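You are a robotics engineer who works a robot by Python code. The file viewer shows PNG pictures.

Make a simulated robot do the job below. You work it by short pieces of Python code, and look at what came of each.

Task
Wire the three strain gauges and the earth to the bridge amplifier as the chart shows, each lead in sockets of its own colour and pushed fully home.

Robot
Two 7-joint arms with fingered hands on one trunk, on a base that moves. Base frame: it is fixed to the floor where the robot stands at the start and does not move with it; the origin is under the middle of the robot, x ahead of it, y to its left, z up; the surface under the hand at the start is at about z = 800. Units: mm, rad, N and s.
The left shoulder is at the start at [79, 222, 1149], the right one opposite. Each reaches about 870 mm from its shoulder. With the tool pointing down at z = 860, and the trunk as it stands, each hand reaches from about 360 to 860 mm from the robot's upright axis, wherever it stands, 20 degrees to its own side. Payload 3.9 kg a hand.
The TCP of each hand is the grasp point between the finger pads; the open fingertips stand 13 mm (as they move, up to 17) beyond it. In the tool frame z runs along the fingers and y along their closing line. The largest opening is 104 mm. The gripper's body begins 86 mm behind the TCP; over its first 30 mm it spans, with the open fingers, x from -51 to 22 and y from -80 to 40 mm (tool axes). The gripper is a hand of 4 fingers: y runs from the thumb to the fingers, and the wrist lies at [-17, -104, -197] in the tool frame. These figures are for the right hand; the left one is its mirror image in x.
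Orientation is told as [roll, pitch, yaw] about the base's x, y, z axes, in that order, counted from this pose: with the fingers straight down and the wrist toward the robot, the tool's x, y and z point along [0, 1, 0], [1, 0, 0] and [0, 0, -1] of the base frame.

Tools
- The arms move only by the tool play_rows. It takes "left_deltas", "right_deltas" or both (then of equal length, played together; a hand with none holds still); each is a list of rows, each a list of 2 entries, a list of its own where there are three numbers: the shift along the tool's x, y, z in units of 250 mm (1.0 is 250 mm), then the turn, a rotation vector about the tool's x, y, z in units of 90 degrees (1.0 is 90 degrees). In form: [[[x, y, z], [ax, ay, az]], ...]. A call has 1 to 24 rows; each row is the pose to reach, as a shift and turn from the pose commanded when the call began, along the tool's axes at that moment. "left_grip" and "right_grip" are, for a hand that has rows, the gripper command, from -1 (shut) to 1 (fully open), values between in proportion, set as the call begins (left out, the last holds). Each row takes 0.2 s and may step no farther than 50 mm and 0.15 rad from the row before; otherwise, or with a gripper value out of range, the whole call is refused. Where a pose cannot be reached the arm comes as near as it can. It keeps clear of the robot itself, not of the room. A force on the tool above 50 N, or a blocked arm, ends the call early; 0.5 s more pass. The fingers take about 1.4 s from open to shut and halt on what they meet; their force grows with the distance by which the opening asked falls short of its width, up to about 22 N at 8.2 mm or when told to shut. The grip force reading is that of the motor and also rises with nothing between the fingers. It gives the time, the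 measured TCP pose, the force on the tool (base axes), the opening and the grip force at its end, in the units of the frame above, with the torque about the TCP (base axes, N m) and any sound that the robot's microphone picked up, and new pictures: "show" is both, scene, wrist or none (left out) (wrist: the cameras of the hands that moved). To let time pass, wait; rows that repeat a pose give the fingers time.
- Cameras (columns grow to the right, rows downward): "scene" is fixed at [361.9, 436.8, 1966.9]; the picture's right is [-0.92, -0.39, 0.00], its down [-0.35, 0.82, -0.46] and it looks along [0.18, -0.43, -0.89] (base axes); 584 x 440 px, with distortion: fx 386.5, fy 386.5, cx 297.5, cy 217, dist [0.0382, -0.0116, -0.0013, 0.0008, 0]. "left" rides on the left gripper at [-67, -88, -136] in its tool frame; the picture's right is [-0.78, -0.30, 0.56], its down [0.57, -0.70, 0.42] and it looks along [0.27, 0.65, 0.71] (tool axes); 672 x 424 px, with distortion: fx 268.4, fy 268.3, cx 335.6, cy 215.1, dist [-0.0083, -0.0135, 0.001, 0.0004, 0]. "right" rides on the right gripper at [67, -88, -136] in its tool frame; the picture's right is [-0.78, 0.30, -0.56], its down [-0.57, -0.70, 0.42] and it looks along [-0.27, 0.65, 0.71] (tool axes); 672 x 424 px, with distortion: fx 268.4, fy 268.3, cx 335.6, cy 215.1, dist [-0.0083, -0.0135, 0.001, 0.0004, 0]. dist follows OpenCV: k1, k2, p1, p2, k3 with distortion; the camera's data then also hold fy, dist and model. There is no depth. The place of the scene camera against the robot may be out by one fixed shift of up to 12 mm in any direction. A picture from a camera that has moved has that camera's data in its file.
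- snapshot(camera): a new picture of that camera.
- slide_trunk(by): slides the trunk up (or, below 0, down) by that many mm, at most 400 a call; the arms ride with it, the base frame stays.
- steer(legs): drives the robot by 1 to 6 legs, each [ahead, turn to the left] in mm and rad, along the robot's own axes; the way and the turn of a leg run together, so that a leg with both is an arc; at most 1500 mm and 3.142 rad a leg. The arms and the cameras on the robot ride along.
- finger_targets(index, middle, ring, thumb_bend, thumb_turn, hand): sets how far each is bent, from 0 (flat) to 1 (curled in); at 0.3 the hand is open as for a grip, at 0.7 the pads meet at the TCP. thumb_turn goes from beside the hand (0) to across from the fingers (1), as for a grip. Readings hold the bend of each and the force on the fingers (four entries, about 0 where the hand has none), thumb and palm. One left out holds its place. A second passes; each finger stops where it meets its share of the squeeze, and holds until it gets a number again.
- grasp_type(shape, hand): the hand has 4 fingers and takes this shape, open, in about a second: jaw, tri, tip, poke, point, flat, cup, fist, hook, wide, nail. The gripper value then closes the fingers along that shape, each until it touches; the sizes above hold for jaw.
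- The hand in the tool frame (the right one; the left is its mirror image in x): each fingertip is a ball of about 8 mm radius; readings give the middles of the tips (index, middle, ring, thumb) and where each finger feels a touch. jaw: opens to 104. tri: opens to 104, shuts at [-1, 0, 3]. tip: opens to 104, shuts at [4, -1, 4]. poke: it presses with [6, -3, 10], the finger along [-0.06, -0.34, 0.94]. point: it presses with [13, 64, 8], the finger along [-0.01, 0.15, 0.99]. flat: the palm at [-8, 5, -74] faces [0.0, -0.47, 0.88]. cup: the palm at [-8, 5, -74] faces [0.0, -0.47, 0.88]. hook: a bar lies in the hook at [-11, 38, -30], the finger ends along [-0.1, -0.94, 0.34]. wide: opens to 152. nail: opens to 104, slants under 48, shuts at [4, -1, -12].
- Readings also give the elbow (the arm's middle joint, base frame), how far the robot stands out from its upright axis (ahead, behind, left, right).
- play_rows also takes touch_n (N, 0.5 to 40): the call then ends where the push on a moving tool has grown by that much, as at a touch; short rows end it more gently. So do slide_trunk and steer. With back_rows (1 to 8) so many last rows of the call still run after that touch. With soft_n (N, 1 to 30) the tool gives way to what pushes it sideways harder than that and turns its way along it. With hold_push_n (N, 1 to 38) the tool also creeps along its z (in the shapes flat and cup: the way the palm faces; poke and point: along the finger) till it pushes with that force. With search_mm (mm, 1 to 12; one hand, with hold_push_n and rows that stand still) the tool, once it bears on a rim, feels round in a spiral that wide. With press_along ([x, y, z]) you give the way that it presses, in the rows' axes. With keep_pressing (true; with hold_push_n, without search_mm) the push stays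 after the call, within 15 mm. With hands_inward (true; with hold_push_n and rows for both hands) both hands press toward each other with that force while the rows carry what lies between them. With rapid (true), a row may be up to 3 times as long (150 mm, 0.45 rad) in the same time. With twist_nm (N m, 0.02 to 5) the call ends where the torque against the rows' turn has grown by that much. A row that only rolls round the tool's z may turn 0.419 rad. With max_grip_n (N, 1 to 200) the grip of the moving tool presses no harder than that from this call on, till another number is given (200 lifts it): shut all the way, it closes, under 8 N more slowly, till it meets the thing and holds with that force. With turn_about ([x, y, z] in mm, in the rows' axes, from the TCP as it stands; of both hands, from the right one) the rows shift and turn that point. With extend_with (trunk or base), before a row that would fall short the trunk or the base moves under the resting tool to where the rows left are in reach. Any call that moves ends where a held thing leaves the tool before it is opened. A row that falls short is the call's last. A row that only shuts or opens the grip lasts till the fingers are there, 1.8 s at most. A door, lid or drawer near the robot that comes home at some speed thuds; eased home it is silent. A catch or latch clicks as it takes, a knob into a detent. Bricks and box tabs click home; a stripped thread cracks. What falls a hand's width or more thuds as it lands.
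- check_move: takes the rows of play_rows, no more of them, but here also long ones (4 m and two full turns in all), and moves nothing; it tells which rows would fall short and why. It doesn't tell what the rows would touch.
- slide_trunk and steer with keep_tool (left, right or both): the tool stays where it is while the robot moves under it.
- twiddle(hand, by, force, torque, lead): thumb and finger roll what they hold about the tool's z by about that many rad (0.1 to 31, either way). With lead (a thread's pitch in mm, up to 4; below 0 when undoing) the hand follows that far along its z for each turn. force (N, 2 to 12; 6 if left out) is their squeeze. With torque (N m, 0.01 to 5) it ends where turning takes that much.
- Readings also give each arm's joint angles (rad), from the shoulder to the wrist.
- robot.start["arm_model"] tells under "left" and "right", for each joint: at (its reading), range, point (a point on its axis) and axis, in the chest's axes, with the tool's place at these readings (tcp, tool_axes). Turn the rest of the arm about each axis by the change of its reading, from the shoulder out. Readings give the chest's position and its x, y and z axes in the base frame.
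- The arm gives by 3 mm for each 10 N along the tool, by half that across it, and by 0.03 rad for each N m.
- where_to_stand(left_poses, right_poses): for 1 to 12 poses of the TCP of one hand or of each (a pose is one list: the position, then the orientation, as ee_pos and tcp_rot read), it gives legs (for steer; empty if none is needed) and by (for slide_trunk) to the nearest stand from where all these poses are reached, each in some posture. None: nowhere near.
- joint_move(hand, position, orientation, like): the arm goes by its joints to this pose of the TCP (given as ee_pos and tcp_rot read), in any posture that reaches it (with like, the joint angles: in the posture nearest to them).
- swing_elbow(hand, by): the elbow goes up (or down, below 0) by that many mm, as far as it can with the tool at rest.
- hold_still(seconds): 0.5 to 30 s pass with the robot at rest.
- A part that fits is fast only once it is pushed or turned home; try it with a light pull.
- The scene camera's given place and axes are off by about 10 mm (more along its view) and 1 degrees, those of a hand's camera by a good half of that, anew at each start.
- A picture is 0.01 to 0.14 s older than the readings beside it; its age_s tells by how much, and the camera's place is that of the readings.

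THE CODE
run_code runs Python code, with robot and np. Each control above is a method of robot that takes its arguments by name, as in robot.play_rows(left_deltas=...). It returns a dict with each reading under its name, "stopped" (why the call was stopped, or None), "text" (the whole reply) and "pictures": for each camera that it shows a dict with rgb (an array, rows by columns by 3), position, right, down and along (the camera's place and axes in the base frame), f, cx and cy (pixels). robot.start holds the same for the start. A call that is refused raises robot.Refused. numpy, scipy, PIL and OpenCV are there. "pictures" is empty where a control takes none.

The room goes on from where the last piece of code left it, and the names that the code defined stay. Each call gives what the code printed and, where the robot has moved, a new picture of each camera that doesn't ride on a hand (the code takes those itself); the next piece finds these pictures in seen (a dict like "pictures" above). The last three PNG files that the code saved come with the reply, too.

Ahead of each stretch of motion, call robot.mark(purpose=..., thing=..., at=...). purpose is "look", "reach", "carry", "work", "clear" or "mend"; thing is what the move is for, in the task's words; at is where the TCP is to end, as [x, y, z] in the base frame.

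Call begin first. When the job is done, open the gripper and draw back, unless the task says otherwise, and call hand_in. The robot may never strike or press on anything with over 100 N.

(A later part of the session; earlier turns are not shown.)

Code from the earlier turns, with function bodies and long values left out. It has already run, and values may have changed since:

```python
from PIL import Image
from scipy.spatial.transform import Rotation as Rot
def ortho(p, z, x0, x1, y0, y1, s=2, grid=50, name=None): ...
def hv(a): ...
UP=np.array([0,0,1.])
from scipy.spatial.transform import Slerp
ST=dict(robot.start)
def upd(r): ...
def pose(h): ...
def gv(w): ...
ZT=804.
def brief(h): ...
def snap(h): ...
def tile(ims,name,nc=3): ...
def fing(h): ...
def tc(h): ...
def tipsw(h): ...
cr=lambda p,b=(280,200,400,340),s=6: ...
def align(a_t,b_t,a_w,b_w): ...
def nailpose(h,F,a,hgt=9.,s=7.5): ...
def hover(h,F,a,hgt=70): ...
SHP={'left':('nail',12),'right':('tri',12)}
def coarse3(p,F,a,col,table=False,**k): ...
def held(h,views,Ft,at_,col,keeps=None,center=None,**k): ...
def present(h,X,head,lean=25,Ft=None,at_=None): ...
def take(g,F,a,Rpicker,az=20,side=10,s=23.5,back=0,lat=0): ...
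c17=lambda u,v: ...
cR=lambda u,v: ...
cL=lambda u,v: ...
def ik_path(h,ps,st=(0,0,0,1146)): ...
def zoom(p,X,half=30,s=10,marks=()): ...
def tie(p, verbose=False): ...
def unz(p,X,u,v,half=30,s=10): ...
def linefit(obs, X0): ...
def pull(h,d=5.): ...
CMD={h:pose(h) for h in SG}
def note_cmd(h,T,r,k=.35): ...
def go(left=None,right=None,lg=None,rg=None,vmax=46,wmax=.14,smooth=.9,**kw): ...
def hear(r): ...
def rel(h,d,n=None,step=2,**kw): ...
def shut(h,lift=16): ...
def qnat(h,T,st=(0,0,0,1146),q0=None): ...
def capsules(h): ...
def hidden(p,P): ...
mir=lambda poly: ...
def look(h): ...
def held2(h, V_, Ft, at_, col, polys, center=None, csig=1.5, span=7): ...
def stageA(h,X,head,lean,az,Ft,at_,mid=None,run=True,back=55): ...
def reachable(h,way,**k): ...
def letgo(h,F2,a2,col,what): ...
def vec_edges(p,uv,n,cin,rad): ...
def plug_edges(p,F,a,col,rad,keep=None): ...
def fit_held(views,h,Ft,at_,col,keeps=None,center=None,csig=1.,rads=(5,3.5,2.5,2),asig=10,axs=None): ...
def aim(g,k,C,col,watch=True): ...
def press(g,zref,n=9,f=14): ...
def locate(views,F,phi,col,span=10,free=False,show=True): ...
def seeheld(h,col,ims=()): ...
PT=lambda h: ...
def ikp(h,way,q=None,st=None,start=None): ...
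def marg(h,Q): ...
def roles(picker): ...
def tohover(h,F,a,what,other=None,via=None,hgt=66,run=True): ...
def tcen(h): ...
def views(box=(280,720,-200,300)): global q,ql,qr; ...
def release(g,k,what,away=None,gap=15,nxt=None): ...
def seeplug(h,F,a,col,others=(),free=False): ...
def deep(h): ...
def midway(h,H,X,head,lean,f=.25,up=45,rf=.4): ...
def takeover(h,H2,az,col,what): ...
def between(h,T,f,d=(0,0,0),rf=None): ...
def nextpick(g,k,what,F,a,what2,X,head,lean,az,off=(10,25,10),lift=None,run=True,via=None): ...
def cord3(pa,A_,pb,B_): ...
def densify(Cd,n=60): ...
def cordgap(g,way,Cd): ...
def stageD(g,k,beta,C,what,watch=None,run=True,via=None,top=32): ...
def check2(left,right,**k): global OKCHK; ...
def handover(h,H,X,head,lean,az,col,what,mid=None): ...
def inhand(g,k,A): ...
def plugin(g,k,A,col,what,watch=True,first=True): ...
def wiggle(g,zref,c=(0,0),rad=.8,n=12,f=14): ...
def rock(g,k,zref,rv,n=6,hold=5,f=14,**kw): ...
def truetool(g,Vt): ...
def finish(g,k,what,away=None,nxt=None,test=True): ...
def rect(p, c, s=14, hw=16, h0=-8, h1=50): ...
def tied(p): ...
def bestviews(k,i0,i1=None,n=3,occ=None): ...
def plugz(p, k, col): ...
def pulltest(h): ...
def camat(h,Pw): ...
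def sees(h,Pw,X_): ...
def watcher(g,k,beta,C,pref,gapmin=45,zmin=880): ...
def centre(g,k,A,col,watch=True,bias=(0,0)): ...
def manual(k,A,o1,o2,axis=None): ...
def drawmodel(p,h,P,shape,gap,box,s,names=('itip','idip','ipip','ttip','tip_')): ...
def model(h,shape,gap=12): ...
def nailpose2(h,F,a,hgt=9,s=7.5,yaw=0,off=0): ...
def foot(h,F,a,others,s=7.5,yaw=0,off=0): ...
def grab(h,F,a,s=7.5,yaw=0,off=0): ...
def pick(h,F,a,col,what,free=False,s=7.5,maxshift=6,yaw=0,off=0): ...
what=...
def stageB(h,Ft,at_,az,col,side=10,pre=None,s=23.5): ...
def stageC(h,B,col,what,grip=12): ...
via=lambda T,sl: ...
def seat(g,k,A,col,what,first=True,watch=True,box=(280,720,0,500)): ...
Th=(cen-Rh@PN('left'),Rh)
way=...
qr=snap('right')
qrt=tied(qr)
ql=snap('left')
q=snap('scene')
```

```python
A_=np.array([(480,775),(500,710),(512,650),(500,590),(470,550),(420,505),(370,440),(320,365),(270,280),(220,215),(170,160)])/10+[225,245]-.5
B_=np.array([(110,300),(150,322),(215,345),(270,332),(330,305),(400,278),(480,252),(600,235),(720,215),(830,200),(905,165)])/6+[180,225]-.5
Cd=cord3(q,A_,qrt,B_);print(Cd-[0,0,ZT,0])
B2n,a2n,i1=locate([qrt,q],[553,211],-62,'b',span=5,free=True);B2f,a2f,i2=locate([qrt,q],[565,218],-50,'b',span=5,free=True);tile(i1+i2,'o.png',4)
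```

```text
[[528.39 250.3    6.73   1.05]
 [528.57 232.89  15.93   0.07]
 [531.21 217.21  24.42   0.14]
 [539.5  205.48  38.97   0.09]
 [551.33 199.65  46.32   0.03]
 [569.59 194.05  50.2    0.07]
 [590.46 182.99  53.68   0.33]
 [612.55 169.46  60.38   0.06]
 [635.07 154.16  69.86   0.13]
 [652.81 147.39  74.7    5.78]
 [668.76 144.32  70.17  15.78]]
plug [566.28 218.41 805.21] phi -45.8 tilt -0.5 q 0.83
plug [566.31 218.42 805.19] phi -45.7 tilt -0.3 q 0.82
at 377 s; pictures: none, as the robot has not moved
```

```python
Rh=align([0,1,0],[0,0,1],hv(50),-UP);c0=np.array([584,186,ZT+35.])
Th=(c0-Rh@np.array([-2,0,4.]),Rh);T1=(Th[0]+80*hv(-128)+[0,0,-14],Rh);T2=(Th[0]+200*hv(-128)+[0,0,-20],align([0,1,0],[0,0,1],hv(40),-UP))
SHP['right']=('tri',30);way=[(Th[0]+[-8,-8,62],Rh),Th]
check2([CMD['left']],way+[T1,T2]);Q=ikp('right',way+[T1,T2]);print(marg('right',Q),Q[-1],T2[0])
cordgap('right',way,Cd[:9])
```

```text
left 11 rows {'table': (-0.0, 'itip', 10)}
right 11 rows {'table': (5.0, 'tn', 10)}
hands (194.2, 'ipip', 'idip') 5
['every row is in reach']
m0.08(j7) |q6|min 0.20 e0 [ 1.94  0.67 -2.09  1.93 -2.26  0.48 -1.65  0.01] [459.34  29.68 818.17]
157.0 mn [-23.  69. 144.] [(287.2, 'imcp', 'itip')]
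148.4 mn [-24.  68. 135.] [(280.9, 'imcp', 'itip')]
139.8 mn [-22.  64. 127.] [(274.7, 'imcp', 'itip')]
131.3 mn [-23.  62. 119.] [(268.6, 'imcp', 'itip')]
122.8 mtip [-24.  59. 116.] [(262.8, 'imcp', 'itip')]
114.3 mtip [-25.  56. 108.] [(257.1, 'imcp', 'itip')]
105.9 mtip [-23.  51. 101.] [(251.7, 'imcp', 'itip')]
97.6 mtip [-24.  47.  93.] [(246.4, 'imcp', 'itip')]
89.3 mn [-12.  39.  84.] [(241.4, 'imcp', 'itip')]
81.0 mn [-13.  35.  77.] [(236.6, 'imcp', 'itip')]
72.9 mn [-11.  30.  71.] [(231.6, 'ipip', 'itip')]
64.9 mn [-12.  25.  64.] [(226.5, 'ipip', 'itip')]
57.2 mn [-13.  20.  57.] [(221.7, 'ipip', 'itip')]
49.8 mn [-10.  14.  51.] [(217.2, 'ipip', 'itip')]
42.8 mn [-11.   9.  45.] [(213.0, 'ipip', 'itip')]
36.0 mn [-11.   3.  39.] [(209.0, 'ipip', 'itip')]
29.0 mn [-8. -2. 32.] [(205.5, 'ipip', 'itip')]
21.9 mn [-8. -5. 25.] [(202.6, 'ipip', 'itip')]
15.2 mn [-5. -8. 17.] [(200.3, 'ipip', 'itip')]
9.7 mtip [ -5. -11.  15.] [(197.9, 'ipip', 'idip')]
5.5 mtip [ -4. -13.   7.] [(195.9, 'ipip', 'idip')]
5.5 mtip [ -1. -15.  -1.] [(194.2, 'ipip', 'idip')]
9.5 mtip [ -1. -17. -10.] [(193.0, 'ipip', 'idip')]
8.7 rdip [-5.  4. 19.] [(192.2, 'ipip', 'idip')]
5.4 rdip [-5.  4. 15.] [(191.9, 'ipip', 'idip')]
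at 377 s; pictures: scene
```

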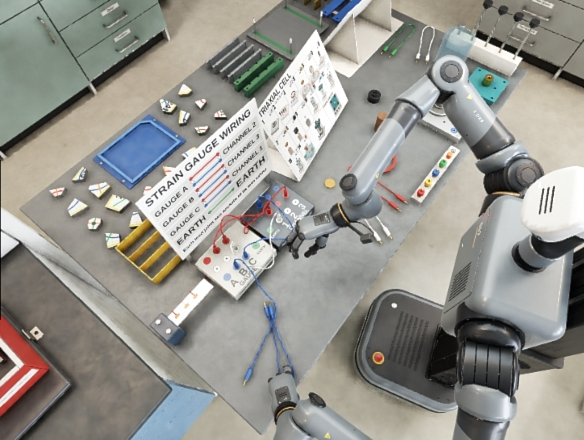

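```python
Rh=align([0,1,0],[0,0,1],hv(38),-UP);c0=np.array([585,188,ZT+35.])
Th=(c0-Rh@np.array([-2,0,4.]),Rh);T1=(Th[0]+85*hv(-128)+[0,0,-14],Rh)
way=[(Th[0]+[-6,-6,62],Rh),Th];print(marg('right',ikp('right',way+[T1])));check2([CMD['left']],way+[T1])
if OKCHK:
    robot.mark(purpose='mend',thing='second blue lead',at=T1[0].tolist())
    go(right=way,rg=gv(32),vmax=32,smooth=.6)
    go(right=[T1],vmax=14);fing('left')
q=snap('scene');ortho(q,ZT+4,380,660,40,440,3,50,'p.png');qr=snap('right');tile([cr(qr,(0,0,672,424),2)],'o.png',1)
```

```text
m0.51(j3) |q6|min 0.42 e0
left 8 rows {'table': (-0.0, 'itip', 7)}
right 8 rows {'table': (11.0, 'tn', 7)}
hands (193.9, 'imcp', 'cam') 4
['every row is in reach']
right t 379.4 stop: None p [583.4, 189.7, 839.8] F [-0.1, 0.1, 0.1] T [-0.03, -0.03, 0.0] gap 33.0 grip 0.1 ff [0.0, 0.1, 0.0, 0.0, 0.1, 0.0] q [1.717, 0.251, -1.838, 1.056, -1.548, 0.569, -2.512]
   err [-0.37  0.12  1.63] [ 0.11 -0.14 -0.01]
right t 381.4 stop: None p [532.7, 123.2, 823.6] F [1.0, 0.2, -0.1] T [-0.01, 0.01, 0.01] gap 32.8 grip 0.1 ff [0.0, 0.0, 0.1, 0.0, 0.0, 0.0] q [1.831, 0.442, -1.967, 1.463, -1.813, 0.485, -2.112]
   err [ 1.26  0.6  -0.57] [ 0.06 -0.17 -0.01]
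left bend [0.72, 0.93, 0.95, 0.5, 1.0] ff [2.2, 0.0, 0.0, 0.0, 0.0, 0.1] tips [-8.7, 18.7, -11.6] [-1.0, -19.5, -14.4] touch [[-11.0, 16.2, -3.9], None, None, None] gap 23.9 F [-0.2, -0.05, 0.08]
at 381 s; pictures: scene, p.png, o.png
```

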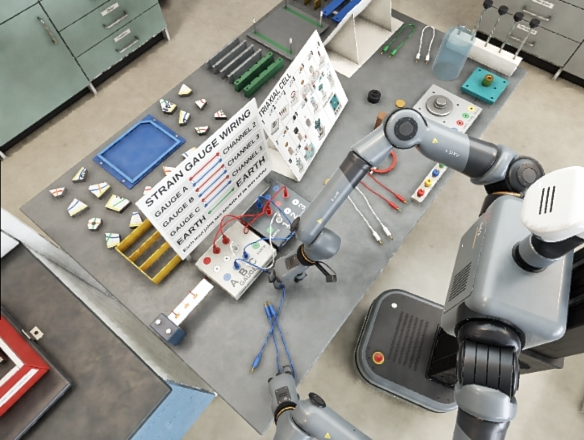

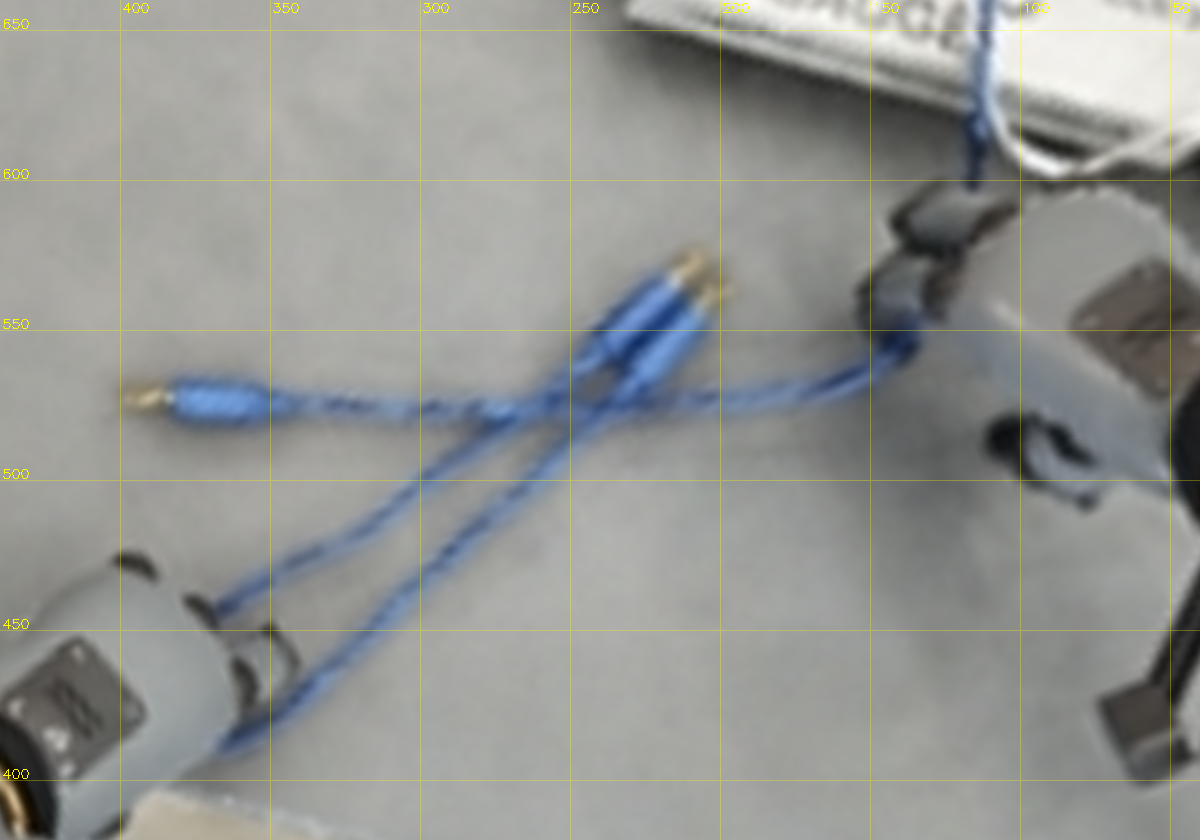

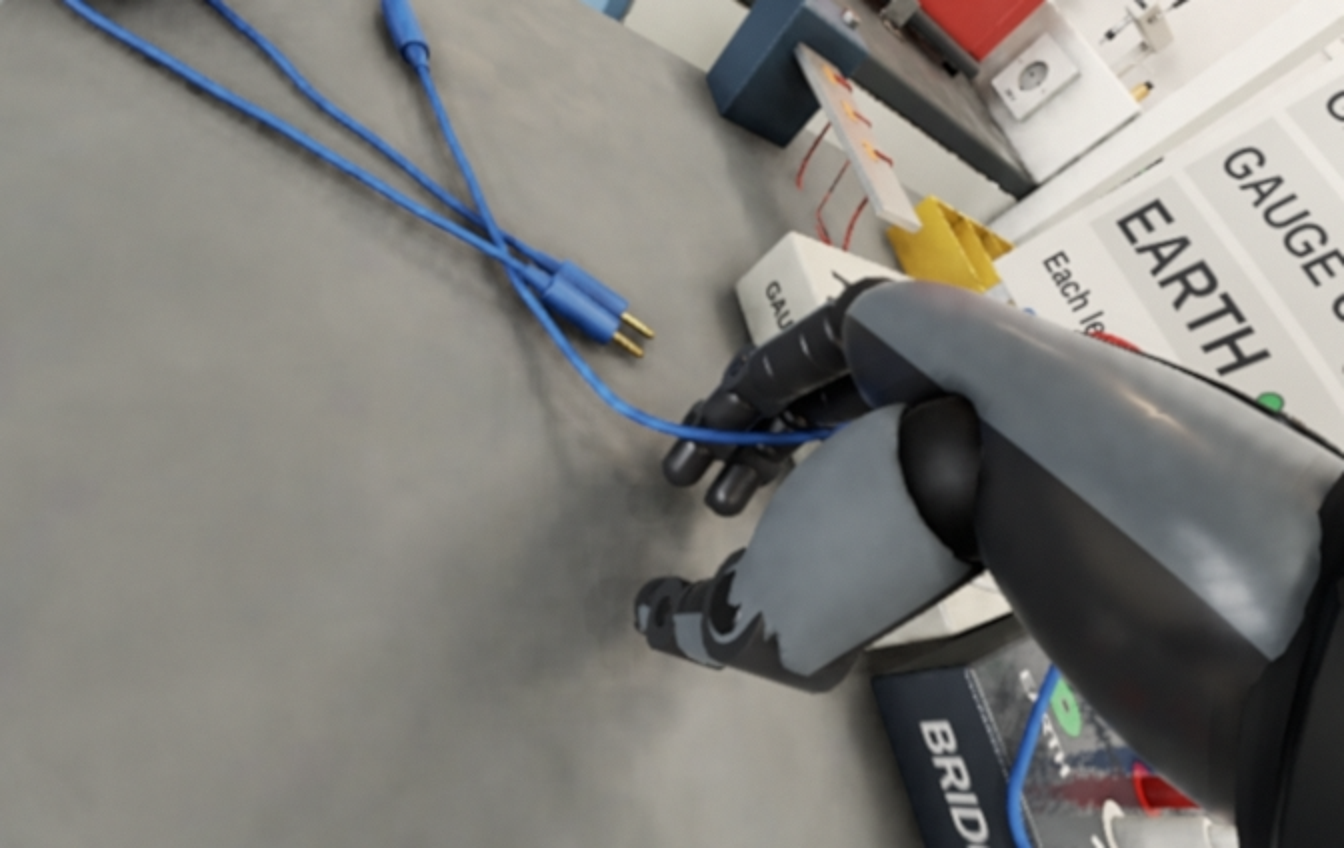

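```python
T2=(CMD['right'][0]+120*hv(-133)+[0,0,0],align([0,1,0],[0,0,1],hv(35),-UP))
if reachable('right',[T2]):
    robot.mark(purpose='mend',thing='second blue lead',at=T2[0].tolist());go(right=[T2],vmax=12);fing('left')
q=snap('scene');ortho(q,ZT+4,380,660,0,440,3,50,'p.png');qr=snap('right');tile([cr(qr,(0,0,672,424),2)],'o.png',1)
```

```text
right t 384.3 stop: None p [450.4, 34.3, 824.9] F [1.0, 0.5, 0.2] T [-0.01, 0.01, 0.01] gap 31.3 grip 0.0 ff [0.0, 0.0, 0.1, 0.0, 0.1, 0.0] q [1.876, 0.714, -1.981, 1.976, -2.244, 0.635, -1.651]
   err [ 0.36 -0.74  0.93] [-0.11 -0.15 -0.11]
left bend [0.71, 0.93, 0.95, 0.5, 1.0] ff [0.8, 0.0, 0.0, 0.0, 0.0, 0.1] tips [-8.7, 18.7, -11.6] [-1.0, -19.5, -14.4] touch [[-10.1, 17.6, -4.0], None, None, None] gap 24.3 F [-0.2, -0.05, 0.08]
at 384 s; pictures: scene, p.png, o.png
```

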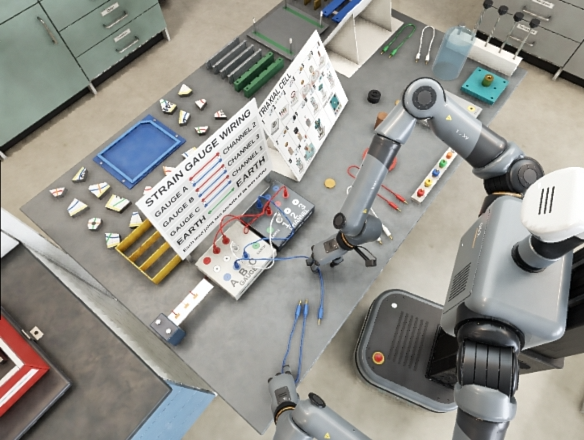

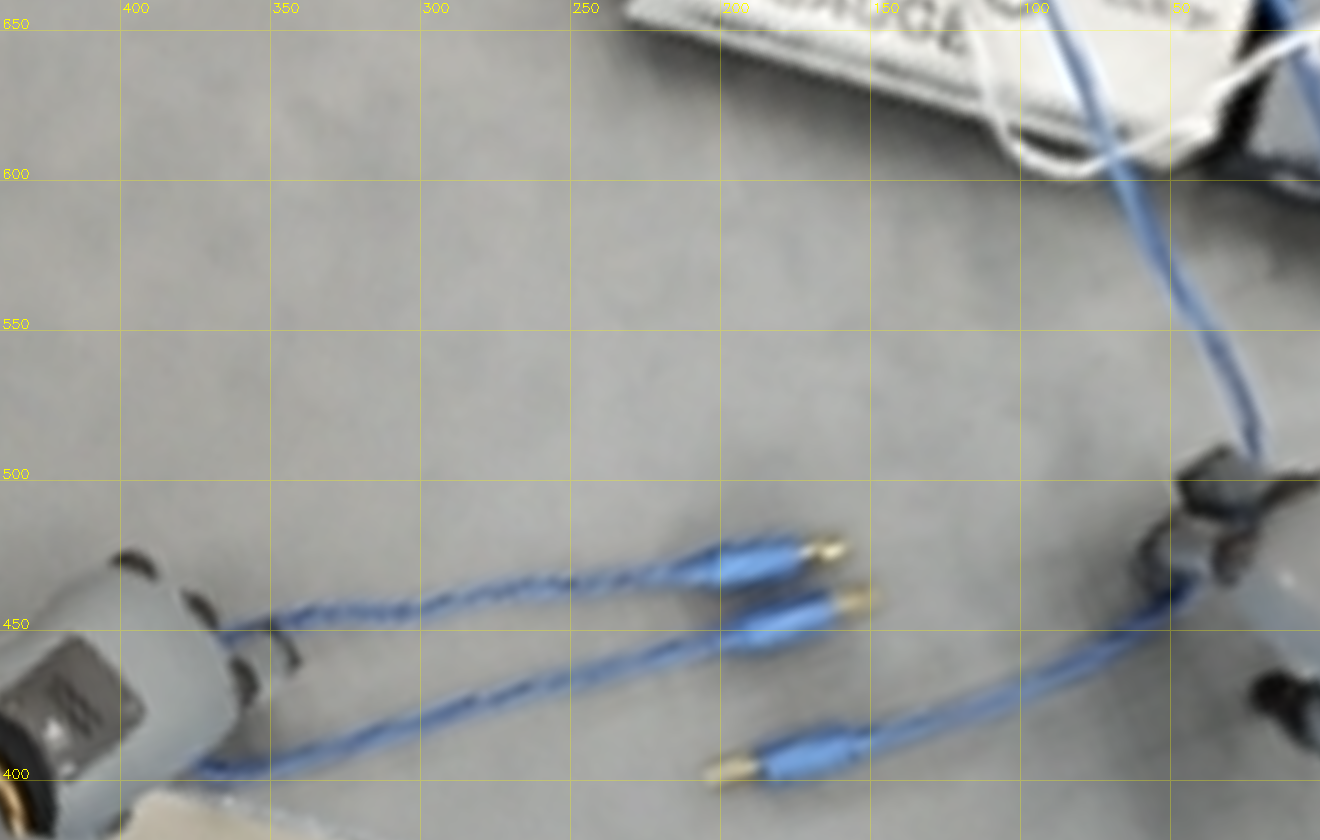

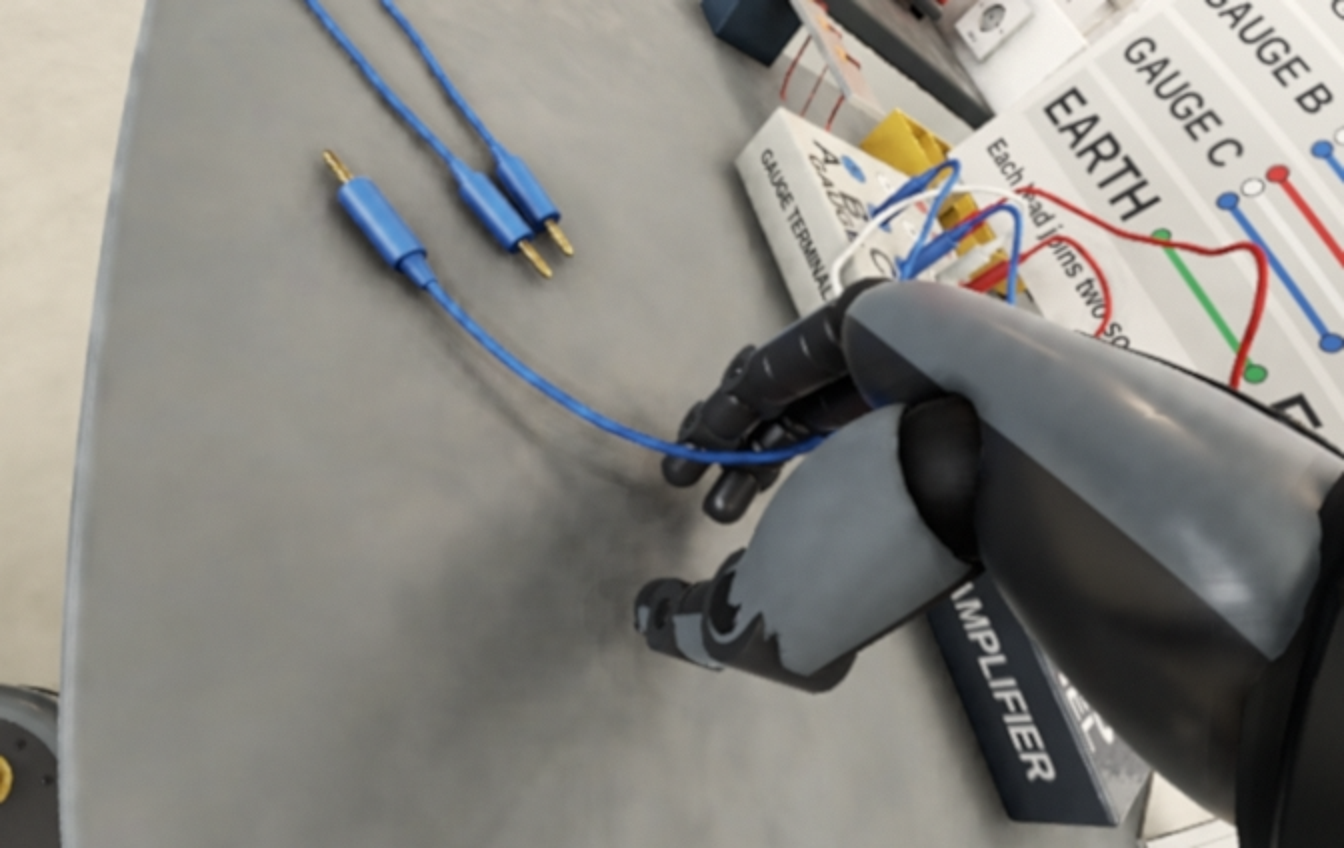

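```python
B1f,a1f,i1=locate([qr],[404,188],103,'b',span=8);B2n,a2n,i2=locate([qr],[457,162],-75,'b',span=5);B2f,a2f,i3=locate([qr],[475,172],-80,'b',span=5);tile(i1+i2+i3,'o.png')
foot('left',B1f,a1f,[(B2n,a2n)],off=-3)
pl,Rl=CMD['left'];pr,Rr=CMD['right']
X=[505,100,900];Pp,Fw,aw=present('left',X,-3,20);TkR=take('right',Fw,aw,Pp[1],34,back=55,lat=12);wait=(TkR[0]+[10,-75,15],TkR[1])
viaL=[(pl+9*Rl[:,1]+[0,0,8],Rl),(pl+14*Rl[:,1]+[0,0,50],Rl)]
viaR=[(pr+12*Rr[:,1]+[0,0,6],Rr),(pr+16*Rr[:,1]+[0,0,60],Rr)]
tohover('left',B1f,a1f,what,via=viaL,other=viaR+[wait],run=False)
Q=ikp('left',viaL+[hover('left',B1f,a1f,66),nailpose('left',B1f,a1f)]);print(marg('left',Q),Q[-1])
```

```text
plug [405.42 187.19 805.17] phi 102.4 tilt -0.0 q 0.81
plug [457.56 163.83 805.17] phi -73.5 tilt -0.0 q 0.85
plug [475.54 174.49 805.17] phi -80.7 tilt -0.0 q 0.97
footprint [(3.1, 'itip'), (1.6, 'idip')]
left 11 rows {'table': (23.2, 'itip', 0)}
right 11 rows {'table': (22.5, 'tn1', 0)}
hands (144.6, 'cam', 'cam') 10
["left hand would fall short: row 7, 8, 9, 10, 11 (row 7: the arm would meet the robot's body; short by 8.0 mm and 0.052 rad; another posture of the arm reaches the last pose; with extend_with the robot looks for a place from which the rows are in reach)"]
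left 1 rows {'table': (1.0, 'itip', 0)}
other hand at pick [(155.8, 'cam', 'tn1')]
m0.06(j2) |q6|min 1.11 e71 [-0.49 -0.34 -0.46  2.26 -0.73 -1.3   0.39  0.  ]
at 384 s; pictures: scene, o.png
```

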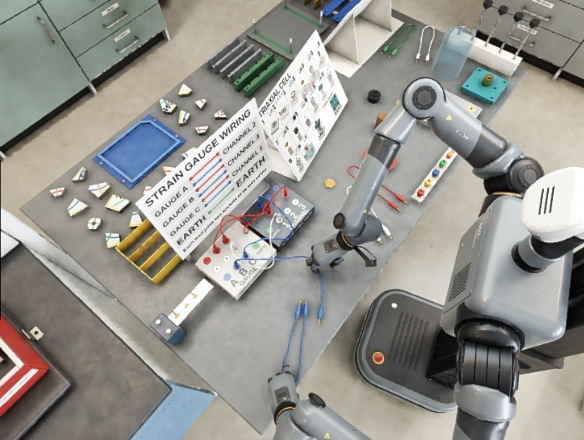

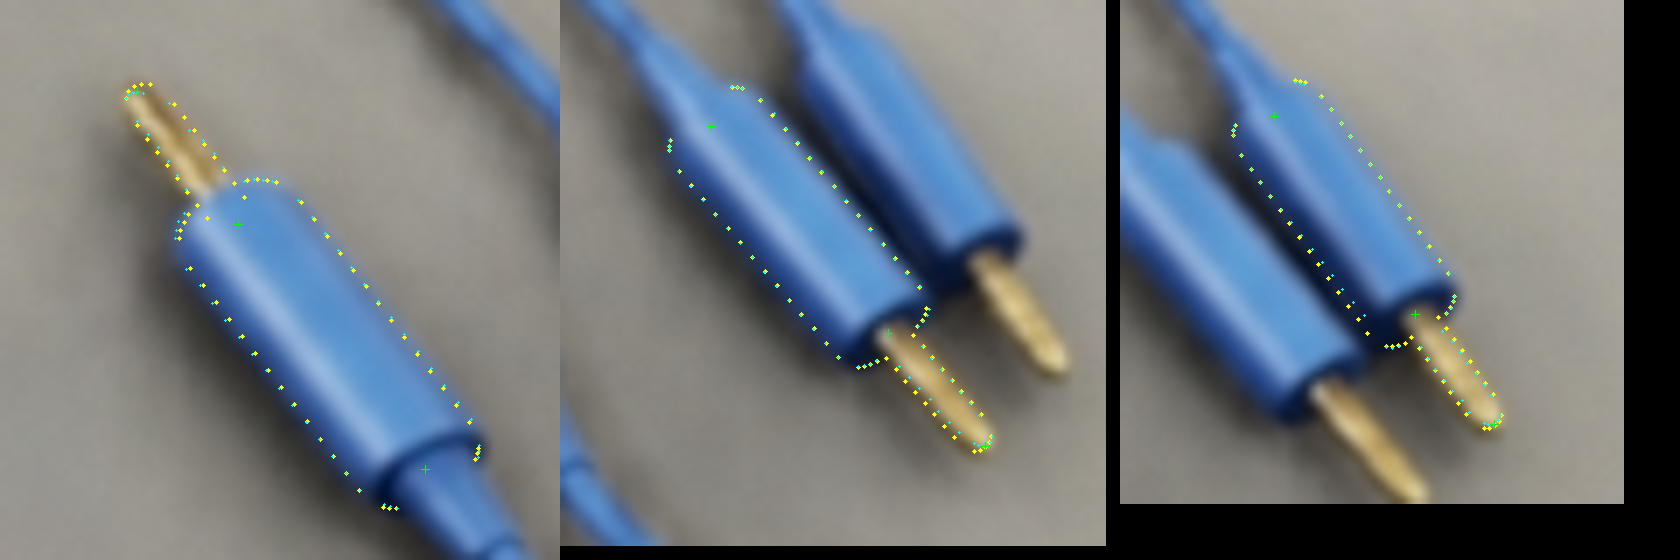

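```python
Hh=hover('left',B1f,a1f,60);Tp=nailpose('left',B1f,a1f)
sl=Slerp([0,1],Rot.from_matrix([Rl,Hh[1]]))
for v,f in (((480,300,870),.6),((500,230,870),.9),((470,260,860),1.)):
    print(v,reachable('left',viaL+[(np.array(v,float),sl(f).as_matrix()),Hh,Tp]))
for q0 in ([0.48,0.75,-0.98,2.13,0.19,-1.89,1.83],[0,1.2,-.5,2.3,.5,-1.4,1.4],[.2,1.5,-.7,2.3,.6,-1.6,1.7]):
    for T in (Hh,Tp): q_,e,el=qnat('left',T,q0=q0);print(q_,round(e,1),el)
print(robot.where_to_stand(left_poses=[list(Hh[0])+list(ST['left_tcp_rot'])]))
```

```text
(480, 300, 870) True
(500, 230, 870) True
(470, 260, 860) True
[-0.48 -0.34 -0.52  2.41 -0.76 -1.45  0.32] 0.2 [-18.94 108.08 892.96]
[ 0.23  1.09 -1.03  2.45  0.05 -1.59  1.7 ] 0.0 [139.44 465.24 999.91]
[-0.47 -0.33 -0.52  2.41 -0.75 -1.46  0.33] 0.2 [-18.8  110.7  891.75]
[ 0.11  0.99 -0.91  2.43 -0.01 -1.61  1.58] 0.0 [116.08 450.45 970.68]
[-0.44 -0.26 -0.52  2.42 -0.72 -1.5   0.38] 0.0 [-17.75 130.68 883.58]
[-0.03  0.82 -0.79  2.4  -0.12 -1.62  1.4 ] 0.0 [ 83.52 420.32 933.1 ]
{'stopped': None, 'text': 'legs: []\nby: 0.0', 'legs': [], 'by': 0.0, 'pictures': {}}
at 384 s; pictures: scene
```

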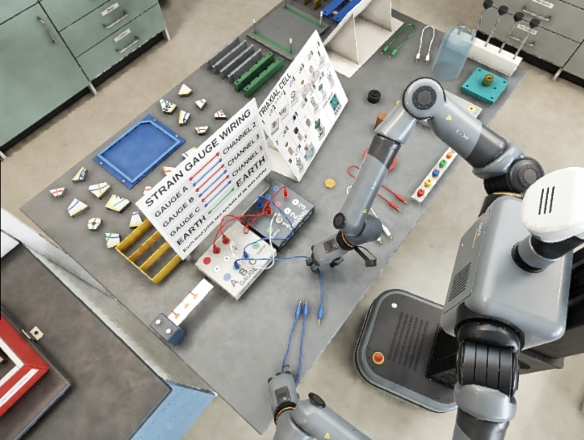

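```python
import inspect
print(pose('left'),pose('right'))
print(viaL,viaR,wait,X,Hh,Tp)
```

```text
(array([417.4, 394.8, 795. ]), array([[ 0.74,  0.67, -0.  ],
       [ 0.67, -0.74, -0.  ],
       [-0.  , -0.  , -1.  ]])) (array([450.4,  34.3, 824.9]), array([[-0.57,  0.82,  0.  ],
       [ 0.82,  0.57, -0.  ],
       [-0.  ,  0.  , -1.  ]]))
[(array([423.33, 388.02, 802.88]), array([[ 0.74,  0.67, -0.  ],
       [ 0.67, -0.74,  0.  ],
       [-0.  , -0.  , -1.  ]])), (array([426.69, 384.31, 844.87]), array([[ 0.74,  0.67, -0.  ],
       [ 0.67, -0.74,  0.  ],
       [-0.  , -0.  , -1.  ]]))] [(array([460.  ,  41.66, 830.3 ]), array([[-0.57,  0.82,  0.  ],
       [ 0.82,  0.57, -0.  ],
       [-0.  ,  0.  , -1.  ]])), (array([463.28,  43.95, 884.3 ]), array([[-0.57,  0.82,  0.  ],
       [ 0.82,  0.57, -0.  ],
       [-0.  ,  0.  , -1.  ]]))] (array([517.02, -12.1 , 989.04]), array([[-0.52,  0.84,  0.17],
       [ 0.81,  0.41,  0.42],
       [ 0.28,  0.35, -0.89]])) [505, 100, 900] (array([387.4 , 191.75, 846.97]), array([[-0.4 ,  0.92,  0.  ],
       [ 0.92,  0.4 ,  0.  ],
       [ 0.  ,  0.  , -1.  ]])) (array([405.8 , 184.46, 795.97]), array([[-0.4 ,  0.92,  0.  ],
       [ 0.92,  0.4 ,  0.  ],
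       [ 0.  ,  0.  , -1.  ]]))
at 384 s; pictures: none, as the robot has not moved
```

```python
from scipy.spatial.transform import Rotation as Rot, Slerp
what='second blue lead, second plug'
sl=Slerp([0,1],Rot.from_matrix(np.array([Rl,Hh[1]])))
for via in [(np.array([480,300,870.]), sl(.6).as_matrix()),(np.array([500,230,870.]), sl(.9).as_matrix()),(np.array([470,280,865.]), sl(.7).as_matrix())]:
    try:
        r=tohover('left',B1f,a1f,what,via=viaL+[via],other=viaR+[wait],hgt=60,run=False)
        print(via[0],OKCHK)
    except Exception as e: print('E',e)
p=robot.snapshot('scene') if False else None
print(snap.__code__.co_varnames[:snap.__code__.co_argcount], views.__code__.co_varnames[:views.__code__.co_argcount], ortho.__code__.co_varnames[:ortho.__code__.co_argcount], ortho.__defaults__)
views((280,720,0,500))
```

```text
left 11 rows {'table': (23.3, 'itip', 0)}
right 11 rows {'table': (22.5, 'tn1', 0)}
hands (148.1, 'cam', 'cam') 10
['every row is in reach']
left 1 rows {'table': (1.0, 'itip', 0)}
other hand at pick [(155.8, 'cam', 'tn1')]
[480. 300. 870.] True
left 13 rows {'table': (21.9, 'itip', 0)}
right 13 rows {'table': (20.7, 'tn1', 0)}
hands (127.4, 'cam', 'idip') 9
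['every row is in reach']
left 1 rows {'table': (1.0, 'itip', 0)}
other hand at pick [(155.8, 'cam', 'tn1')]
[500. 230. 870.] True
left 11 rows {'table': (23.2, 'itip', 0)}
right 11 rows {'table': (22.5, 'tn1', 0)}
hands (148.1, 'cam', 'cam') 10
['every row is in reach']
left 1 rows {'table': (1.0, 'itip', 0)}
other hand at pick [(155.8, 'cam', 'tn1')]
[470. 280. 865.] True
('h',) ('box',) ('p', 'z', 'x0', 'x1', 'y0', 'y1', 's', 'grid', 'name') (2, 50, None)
at 384 s; pictures: scene, p.png, o.png
```

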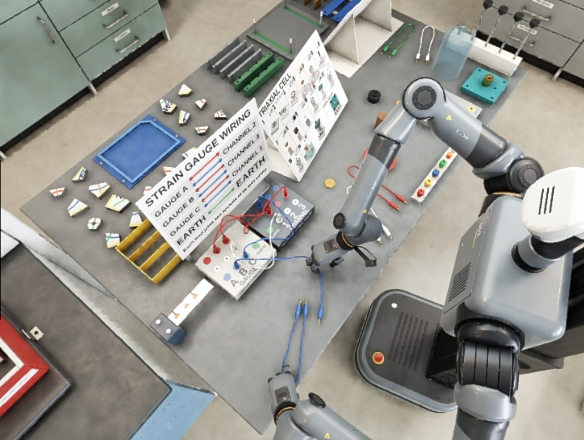

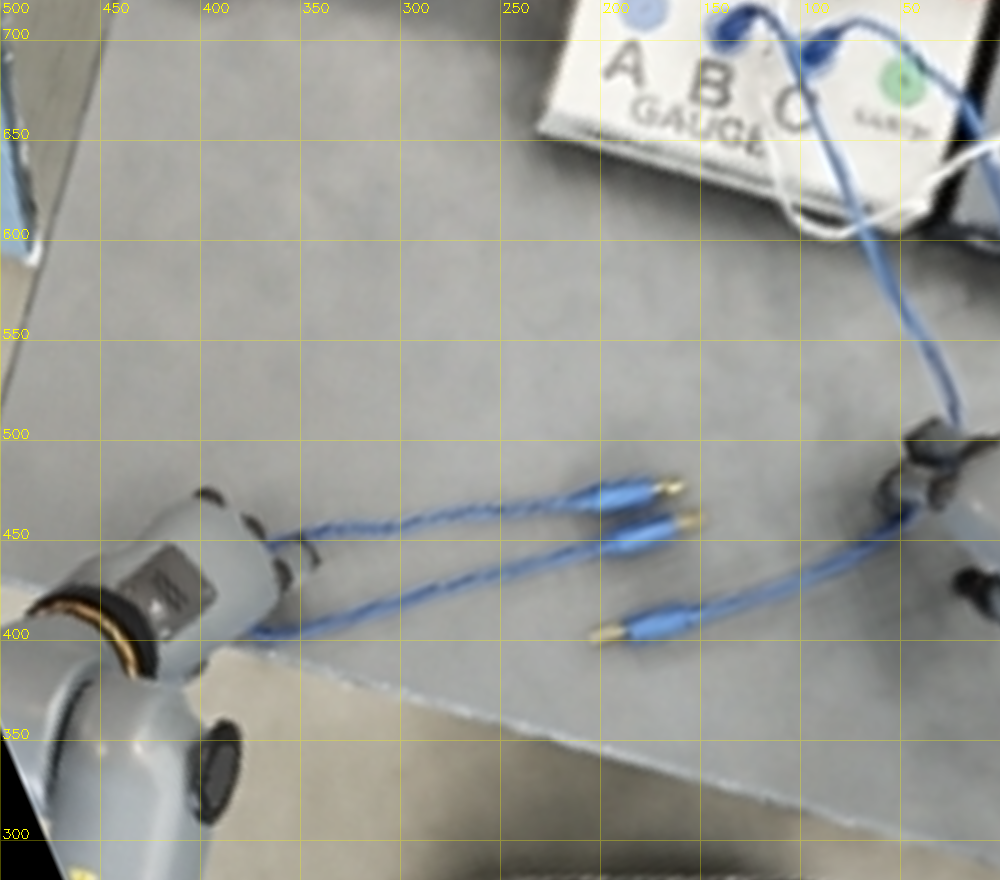

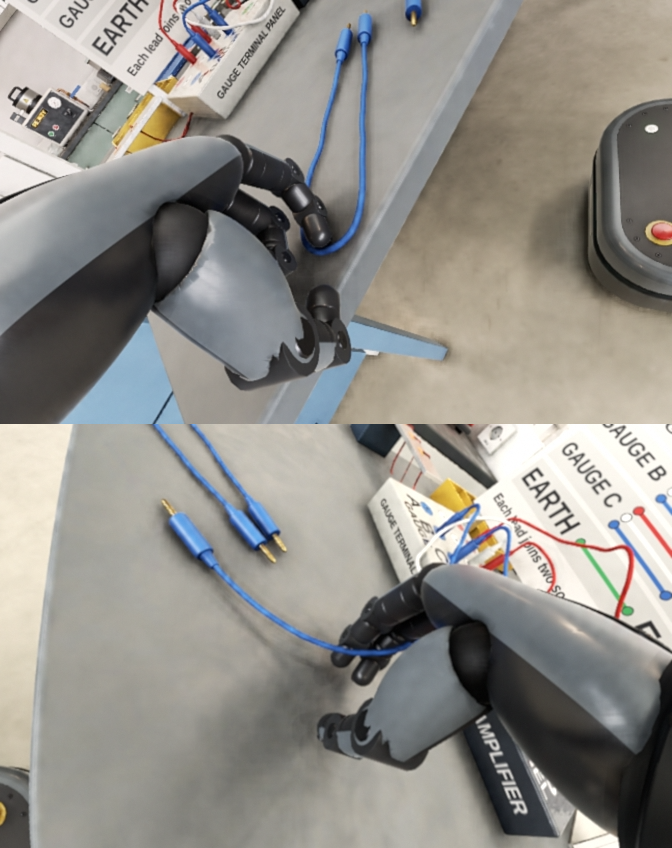

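```python
robot.mark(purpose='clear',thing='blue leads, let go of the cords',at=[427,384,845])
go(left=viaL,right=viaR,rg=gv(48))
print(ST['stopped'] if 'stopped' in ST else '')
views((280,720,0,500))
```

```text
left t 385.3 stop: None p [424.3, 386.5, 846.2] F [0.6, 0.0, 0.8] T [0.04, 0.0, -0.01] gap 24.0 grip 0.0 ff [0.1, 0.0, 0.0, 0.0, 0.0, 0.0] q [-0.353, 1.031, 0.319, 2.142, 1.485, -1.246, -0.616]
   err [-2.39  2.19  1.33] [ 0.04  0.04 -0.06]
right t 385.3 stop: None p [462.1, 44.7, 883.2] F [-1.7, -0.2, -0.2] T [0.03, 0.02, 0.01] gap 47.3 grip 0.1 ff [0.0, 0.0, 0.0, 0.0, 0.1, 0.0] q [2.023, 0.771, -1.988, 1.963, -1.979, 0.586, -1.838]
   err [-1.18  0.75 -1.1 ] [ 0.03 -0.24  0.04]
None
at 385 s; pictures: scene, p.png, o.png
```

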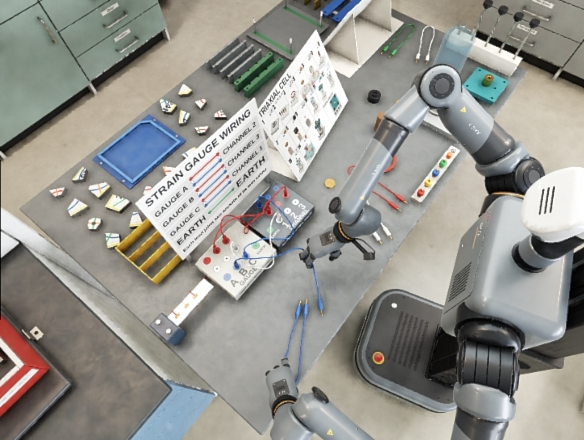

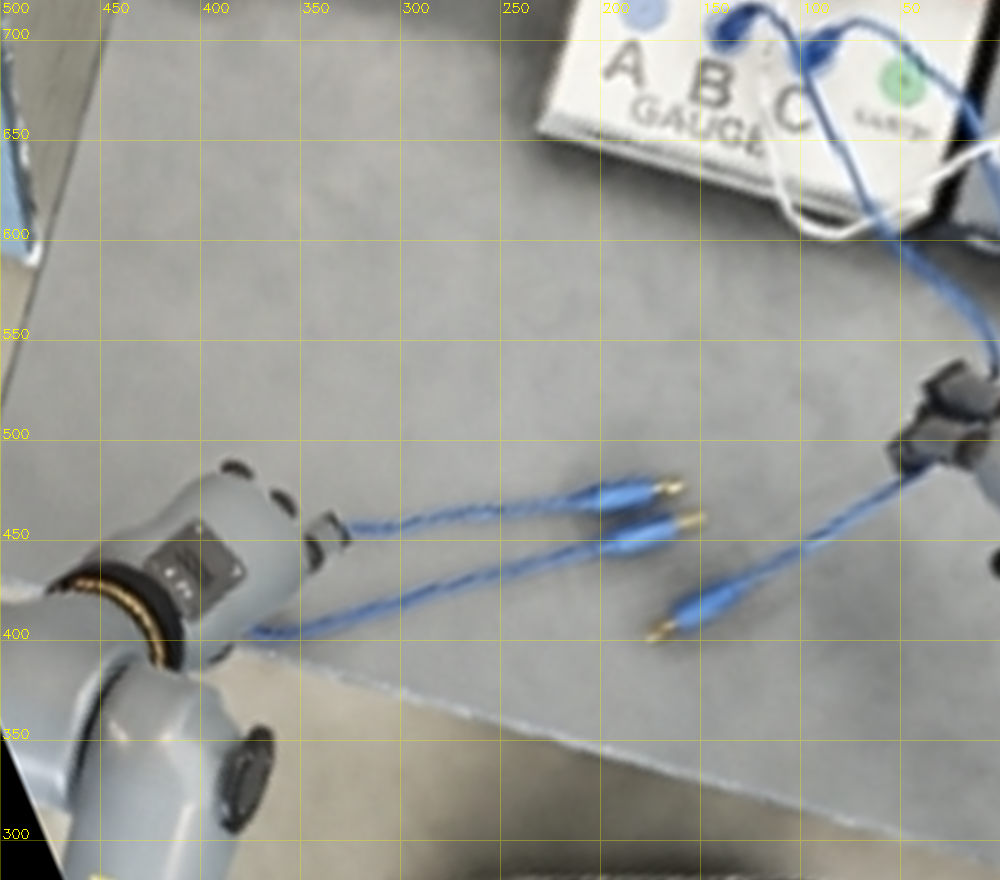

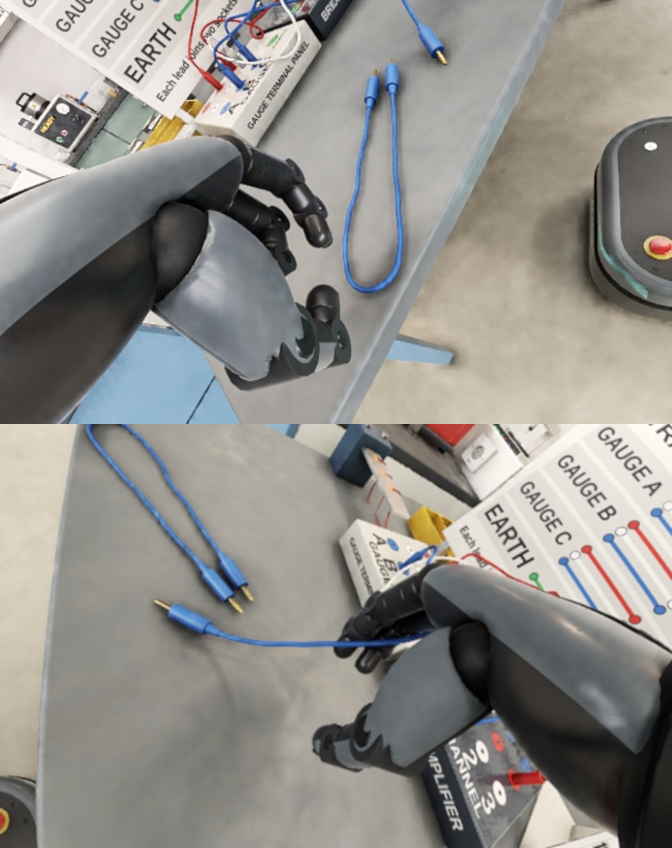

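```python
tile([cr(qr,(270,150,490,330),4)],1,'o.png') if False else None
from PIL import Image
im=Image.fromarray(qr['rgb']).crop((270,150,490,330)).resize((880,720),Image.LANCZOS); im.save('o.png')
im=Image.fromarray(q['rgb']).crop((260,200,380,330)).resize((840,910),Image.LANCZOS); im.save('p.png')
print([k for k in ST.keys()])
print(ST.get('right_fingertips'), ST.get('text'))
```

```text
['stopped', 'text', 'time_s', 'left_ee_pos', 'left_tcp_rot', 'left_contact_force', 'left_wrist_torque', 'left_finger_gap', 'left_grip_force', 'left_shape', 'left_bend', 'left_finger forces', 'left_fingertips', 'left_joint angles', 'left_elbow', 'right_ee_pos', 'right_tcp_rot', 'right_contact_force', 'right_wrist_torque', 'right_finger_gap', 'right_grip_force', 'right_shape', 'right_bend', 'right_finger forces', 'right_fingertips', 'right_joint angles', 'right_elbow', 'trunk travel left (down, up)', 'robot x, y, heading', 'stands out', 'chest position', 'chest axes', 'pictures', 'arm_model', "left joints allow a turn about the tool's z of", 'left_mean force', 'right_mean force', 'left_touch', 'stopped in row 5 (left hand)', 'stopped in row 11 (left hand)', 'a touch in row 6; it went on from row 7', "right joints allow a turn about the tool's z of", 'right_touch', 'stopped in row 7 (right hand)', 'stopped in row 9 (right hand)', 'heard', 'stopped in row 2 (left hand)', 'stopped in row 4 (left hand)', 'stopped in row 2 (right hand)', 'stopped in row 8 (right hand)', 'stopped in row 6 (right hand)', 'stopped in row 6 (left hand)', 'stopped in row 4 (right hand)']
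[[10.5, 31.9, 4.3], [-10.8, 31.0, 4.2], [-30.2, -7.2, -53.9], [-0.3, -33.0, 3.3]] time_s: 385.3
left_ee_pos: [424.3, 386.5, 846.2]
left_tcp_rot: [-0.001, 0.003, -0.837]
left_contact_force: [0.6, 0.0, 0.8]
left_wrist_torque: [0.04, 0.0, -0.01]
left_finger_gap: 24.0
left_grip_force: 0.0
left_shape: nail
left_bend: [0.72, 0.93, 0.95, 0.5, 1.0]
left_finger forces: [0.1, 0.0, 0.0, 0.0, 0.0, 0.0]
left_fingertips: [[-8.7, 18.7, -11.6], [10.7, -3.3, -46.6], [30.4, -6.5, -53.9], [-1.0, -19.5, -14.4]]
left_joint angles: [-0.353, 1.031, 0.319, 2.142, 1.485, -1.246, -0.616]
left_elbow: [16.6, 475.0, 1005.8]
right_ee_pos: [462.1, 44.7, 883.2]
right_tcp_rot: [-0.003, -0.004, 0.611]
right_contact_force: [-1.7, -0.2, -0.2]
right_wrist_torque: [0.03, 0.02, 0.01]
right_finger_gap: 47.3
right_grip_force: 0.1
right_shape: tri
right_bend: [0.51, 0.51, 0.95, 0.52, 1.0]
right_finger forces: [0.0, 0.0, 0.0, 0.0, 0.1, 0.0]
right_fingertips: [[10.5, 31.9, 4.3], [-10.8, 31.0, 4.2], [-30.2, -7.2, -53.9], [-0.3, -33.0, 3.3]]
right_joint angles: [2.023, 0.771, -1.988, 1.963, -1.979, 0.586, -1.838]
right_elbow: [338.9, -284.6, 1306.0]
left joints allow a turn about the tool's z of: [2.967, -2.094]
right joints allow a turn about the tool's z of: [6.109, -0.175]
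trunk travel left (down, up): [-596.0, 344.0]
robot x, y, heading: [1.1, -2.3, -0.001]
stands out: [529.0, 235.0, 548.0, 355.0]
chest position: [-0.0, 0.6, 1141.9]
chest axes: [[1.0, 0.0, 0.0], [0.0, 1.0, -0.0001], [0.0, 0.0001, 1.0]]
at 385 s; pictures: o.png, p.png
```

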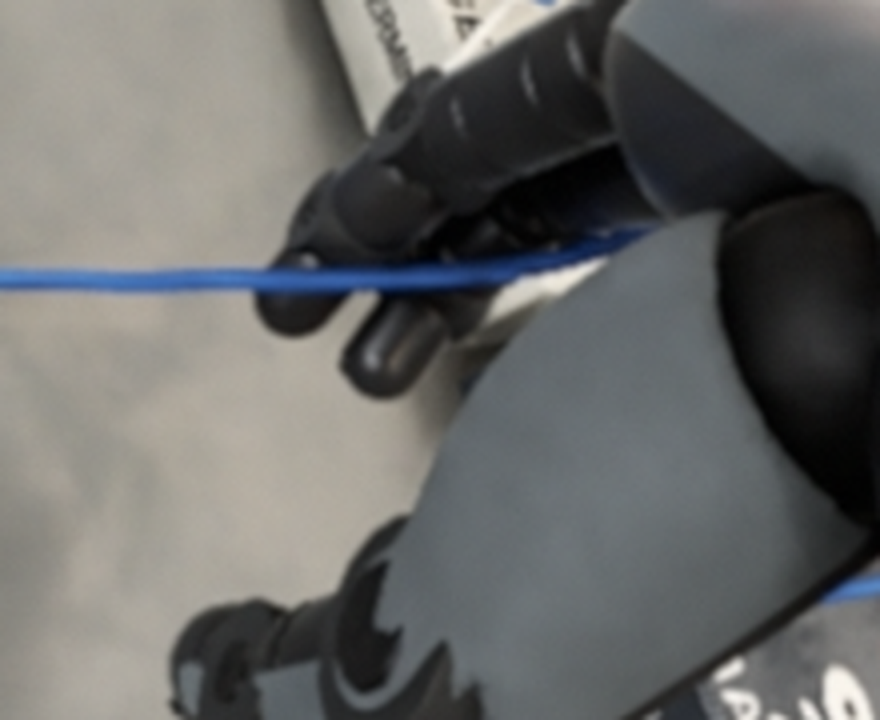

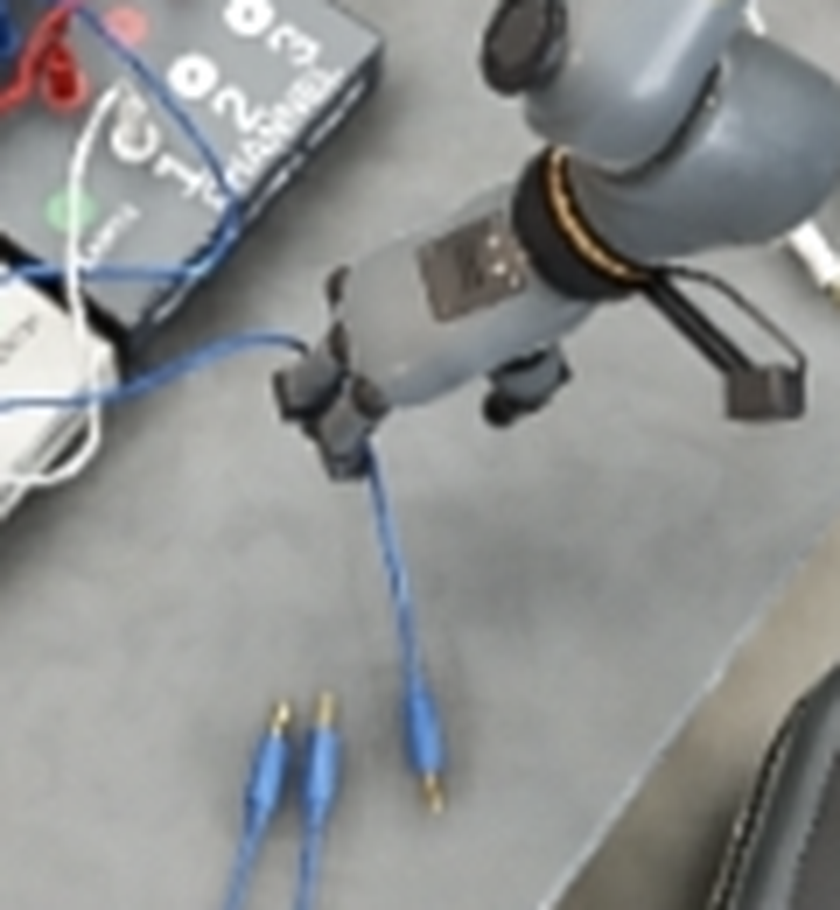

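```python
p0,R0=CMD['right']
robot.mark(purpose='clear',thing='second blue lead, let the cord slide off',at=(p0+R0[:,1]*6).tolist())
go(right=[(p0+R0[:,1]*6+np.array([0,0,-6.]),R0)],rg=1.0,vmax=3)
views((280,720,0,500))
```

```text
right t 386.3 stop: None p [468.5, 48.7, 877.3] F [0.7, -0.3, -0.1] T [0.02, -0.02, -0.06] gap 102.9 grip 0.0 ff [0.1, 0.1, 0.0, 0.1, 0.0, 0.1] q [2.004, 0.745, -1.986, 1.929, -1.983, 0.579, -1.841]
   err [ 0.72  1.05 -0.63] [0.05 0.01 0.03]
at 386 s; pictures: scene, p.png, o.png
```

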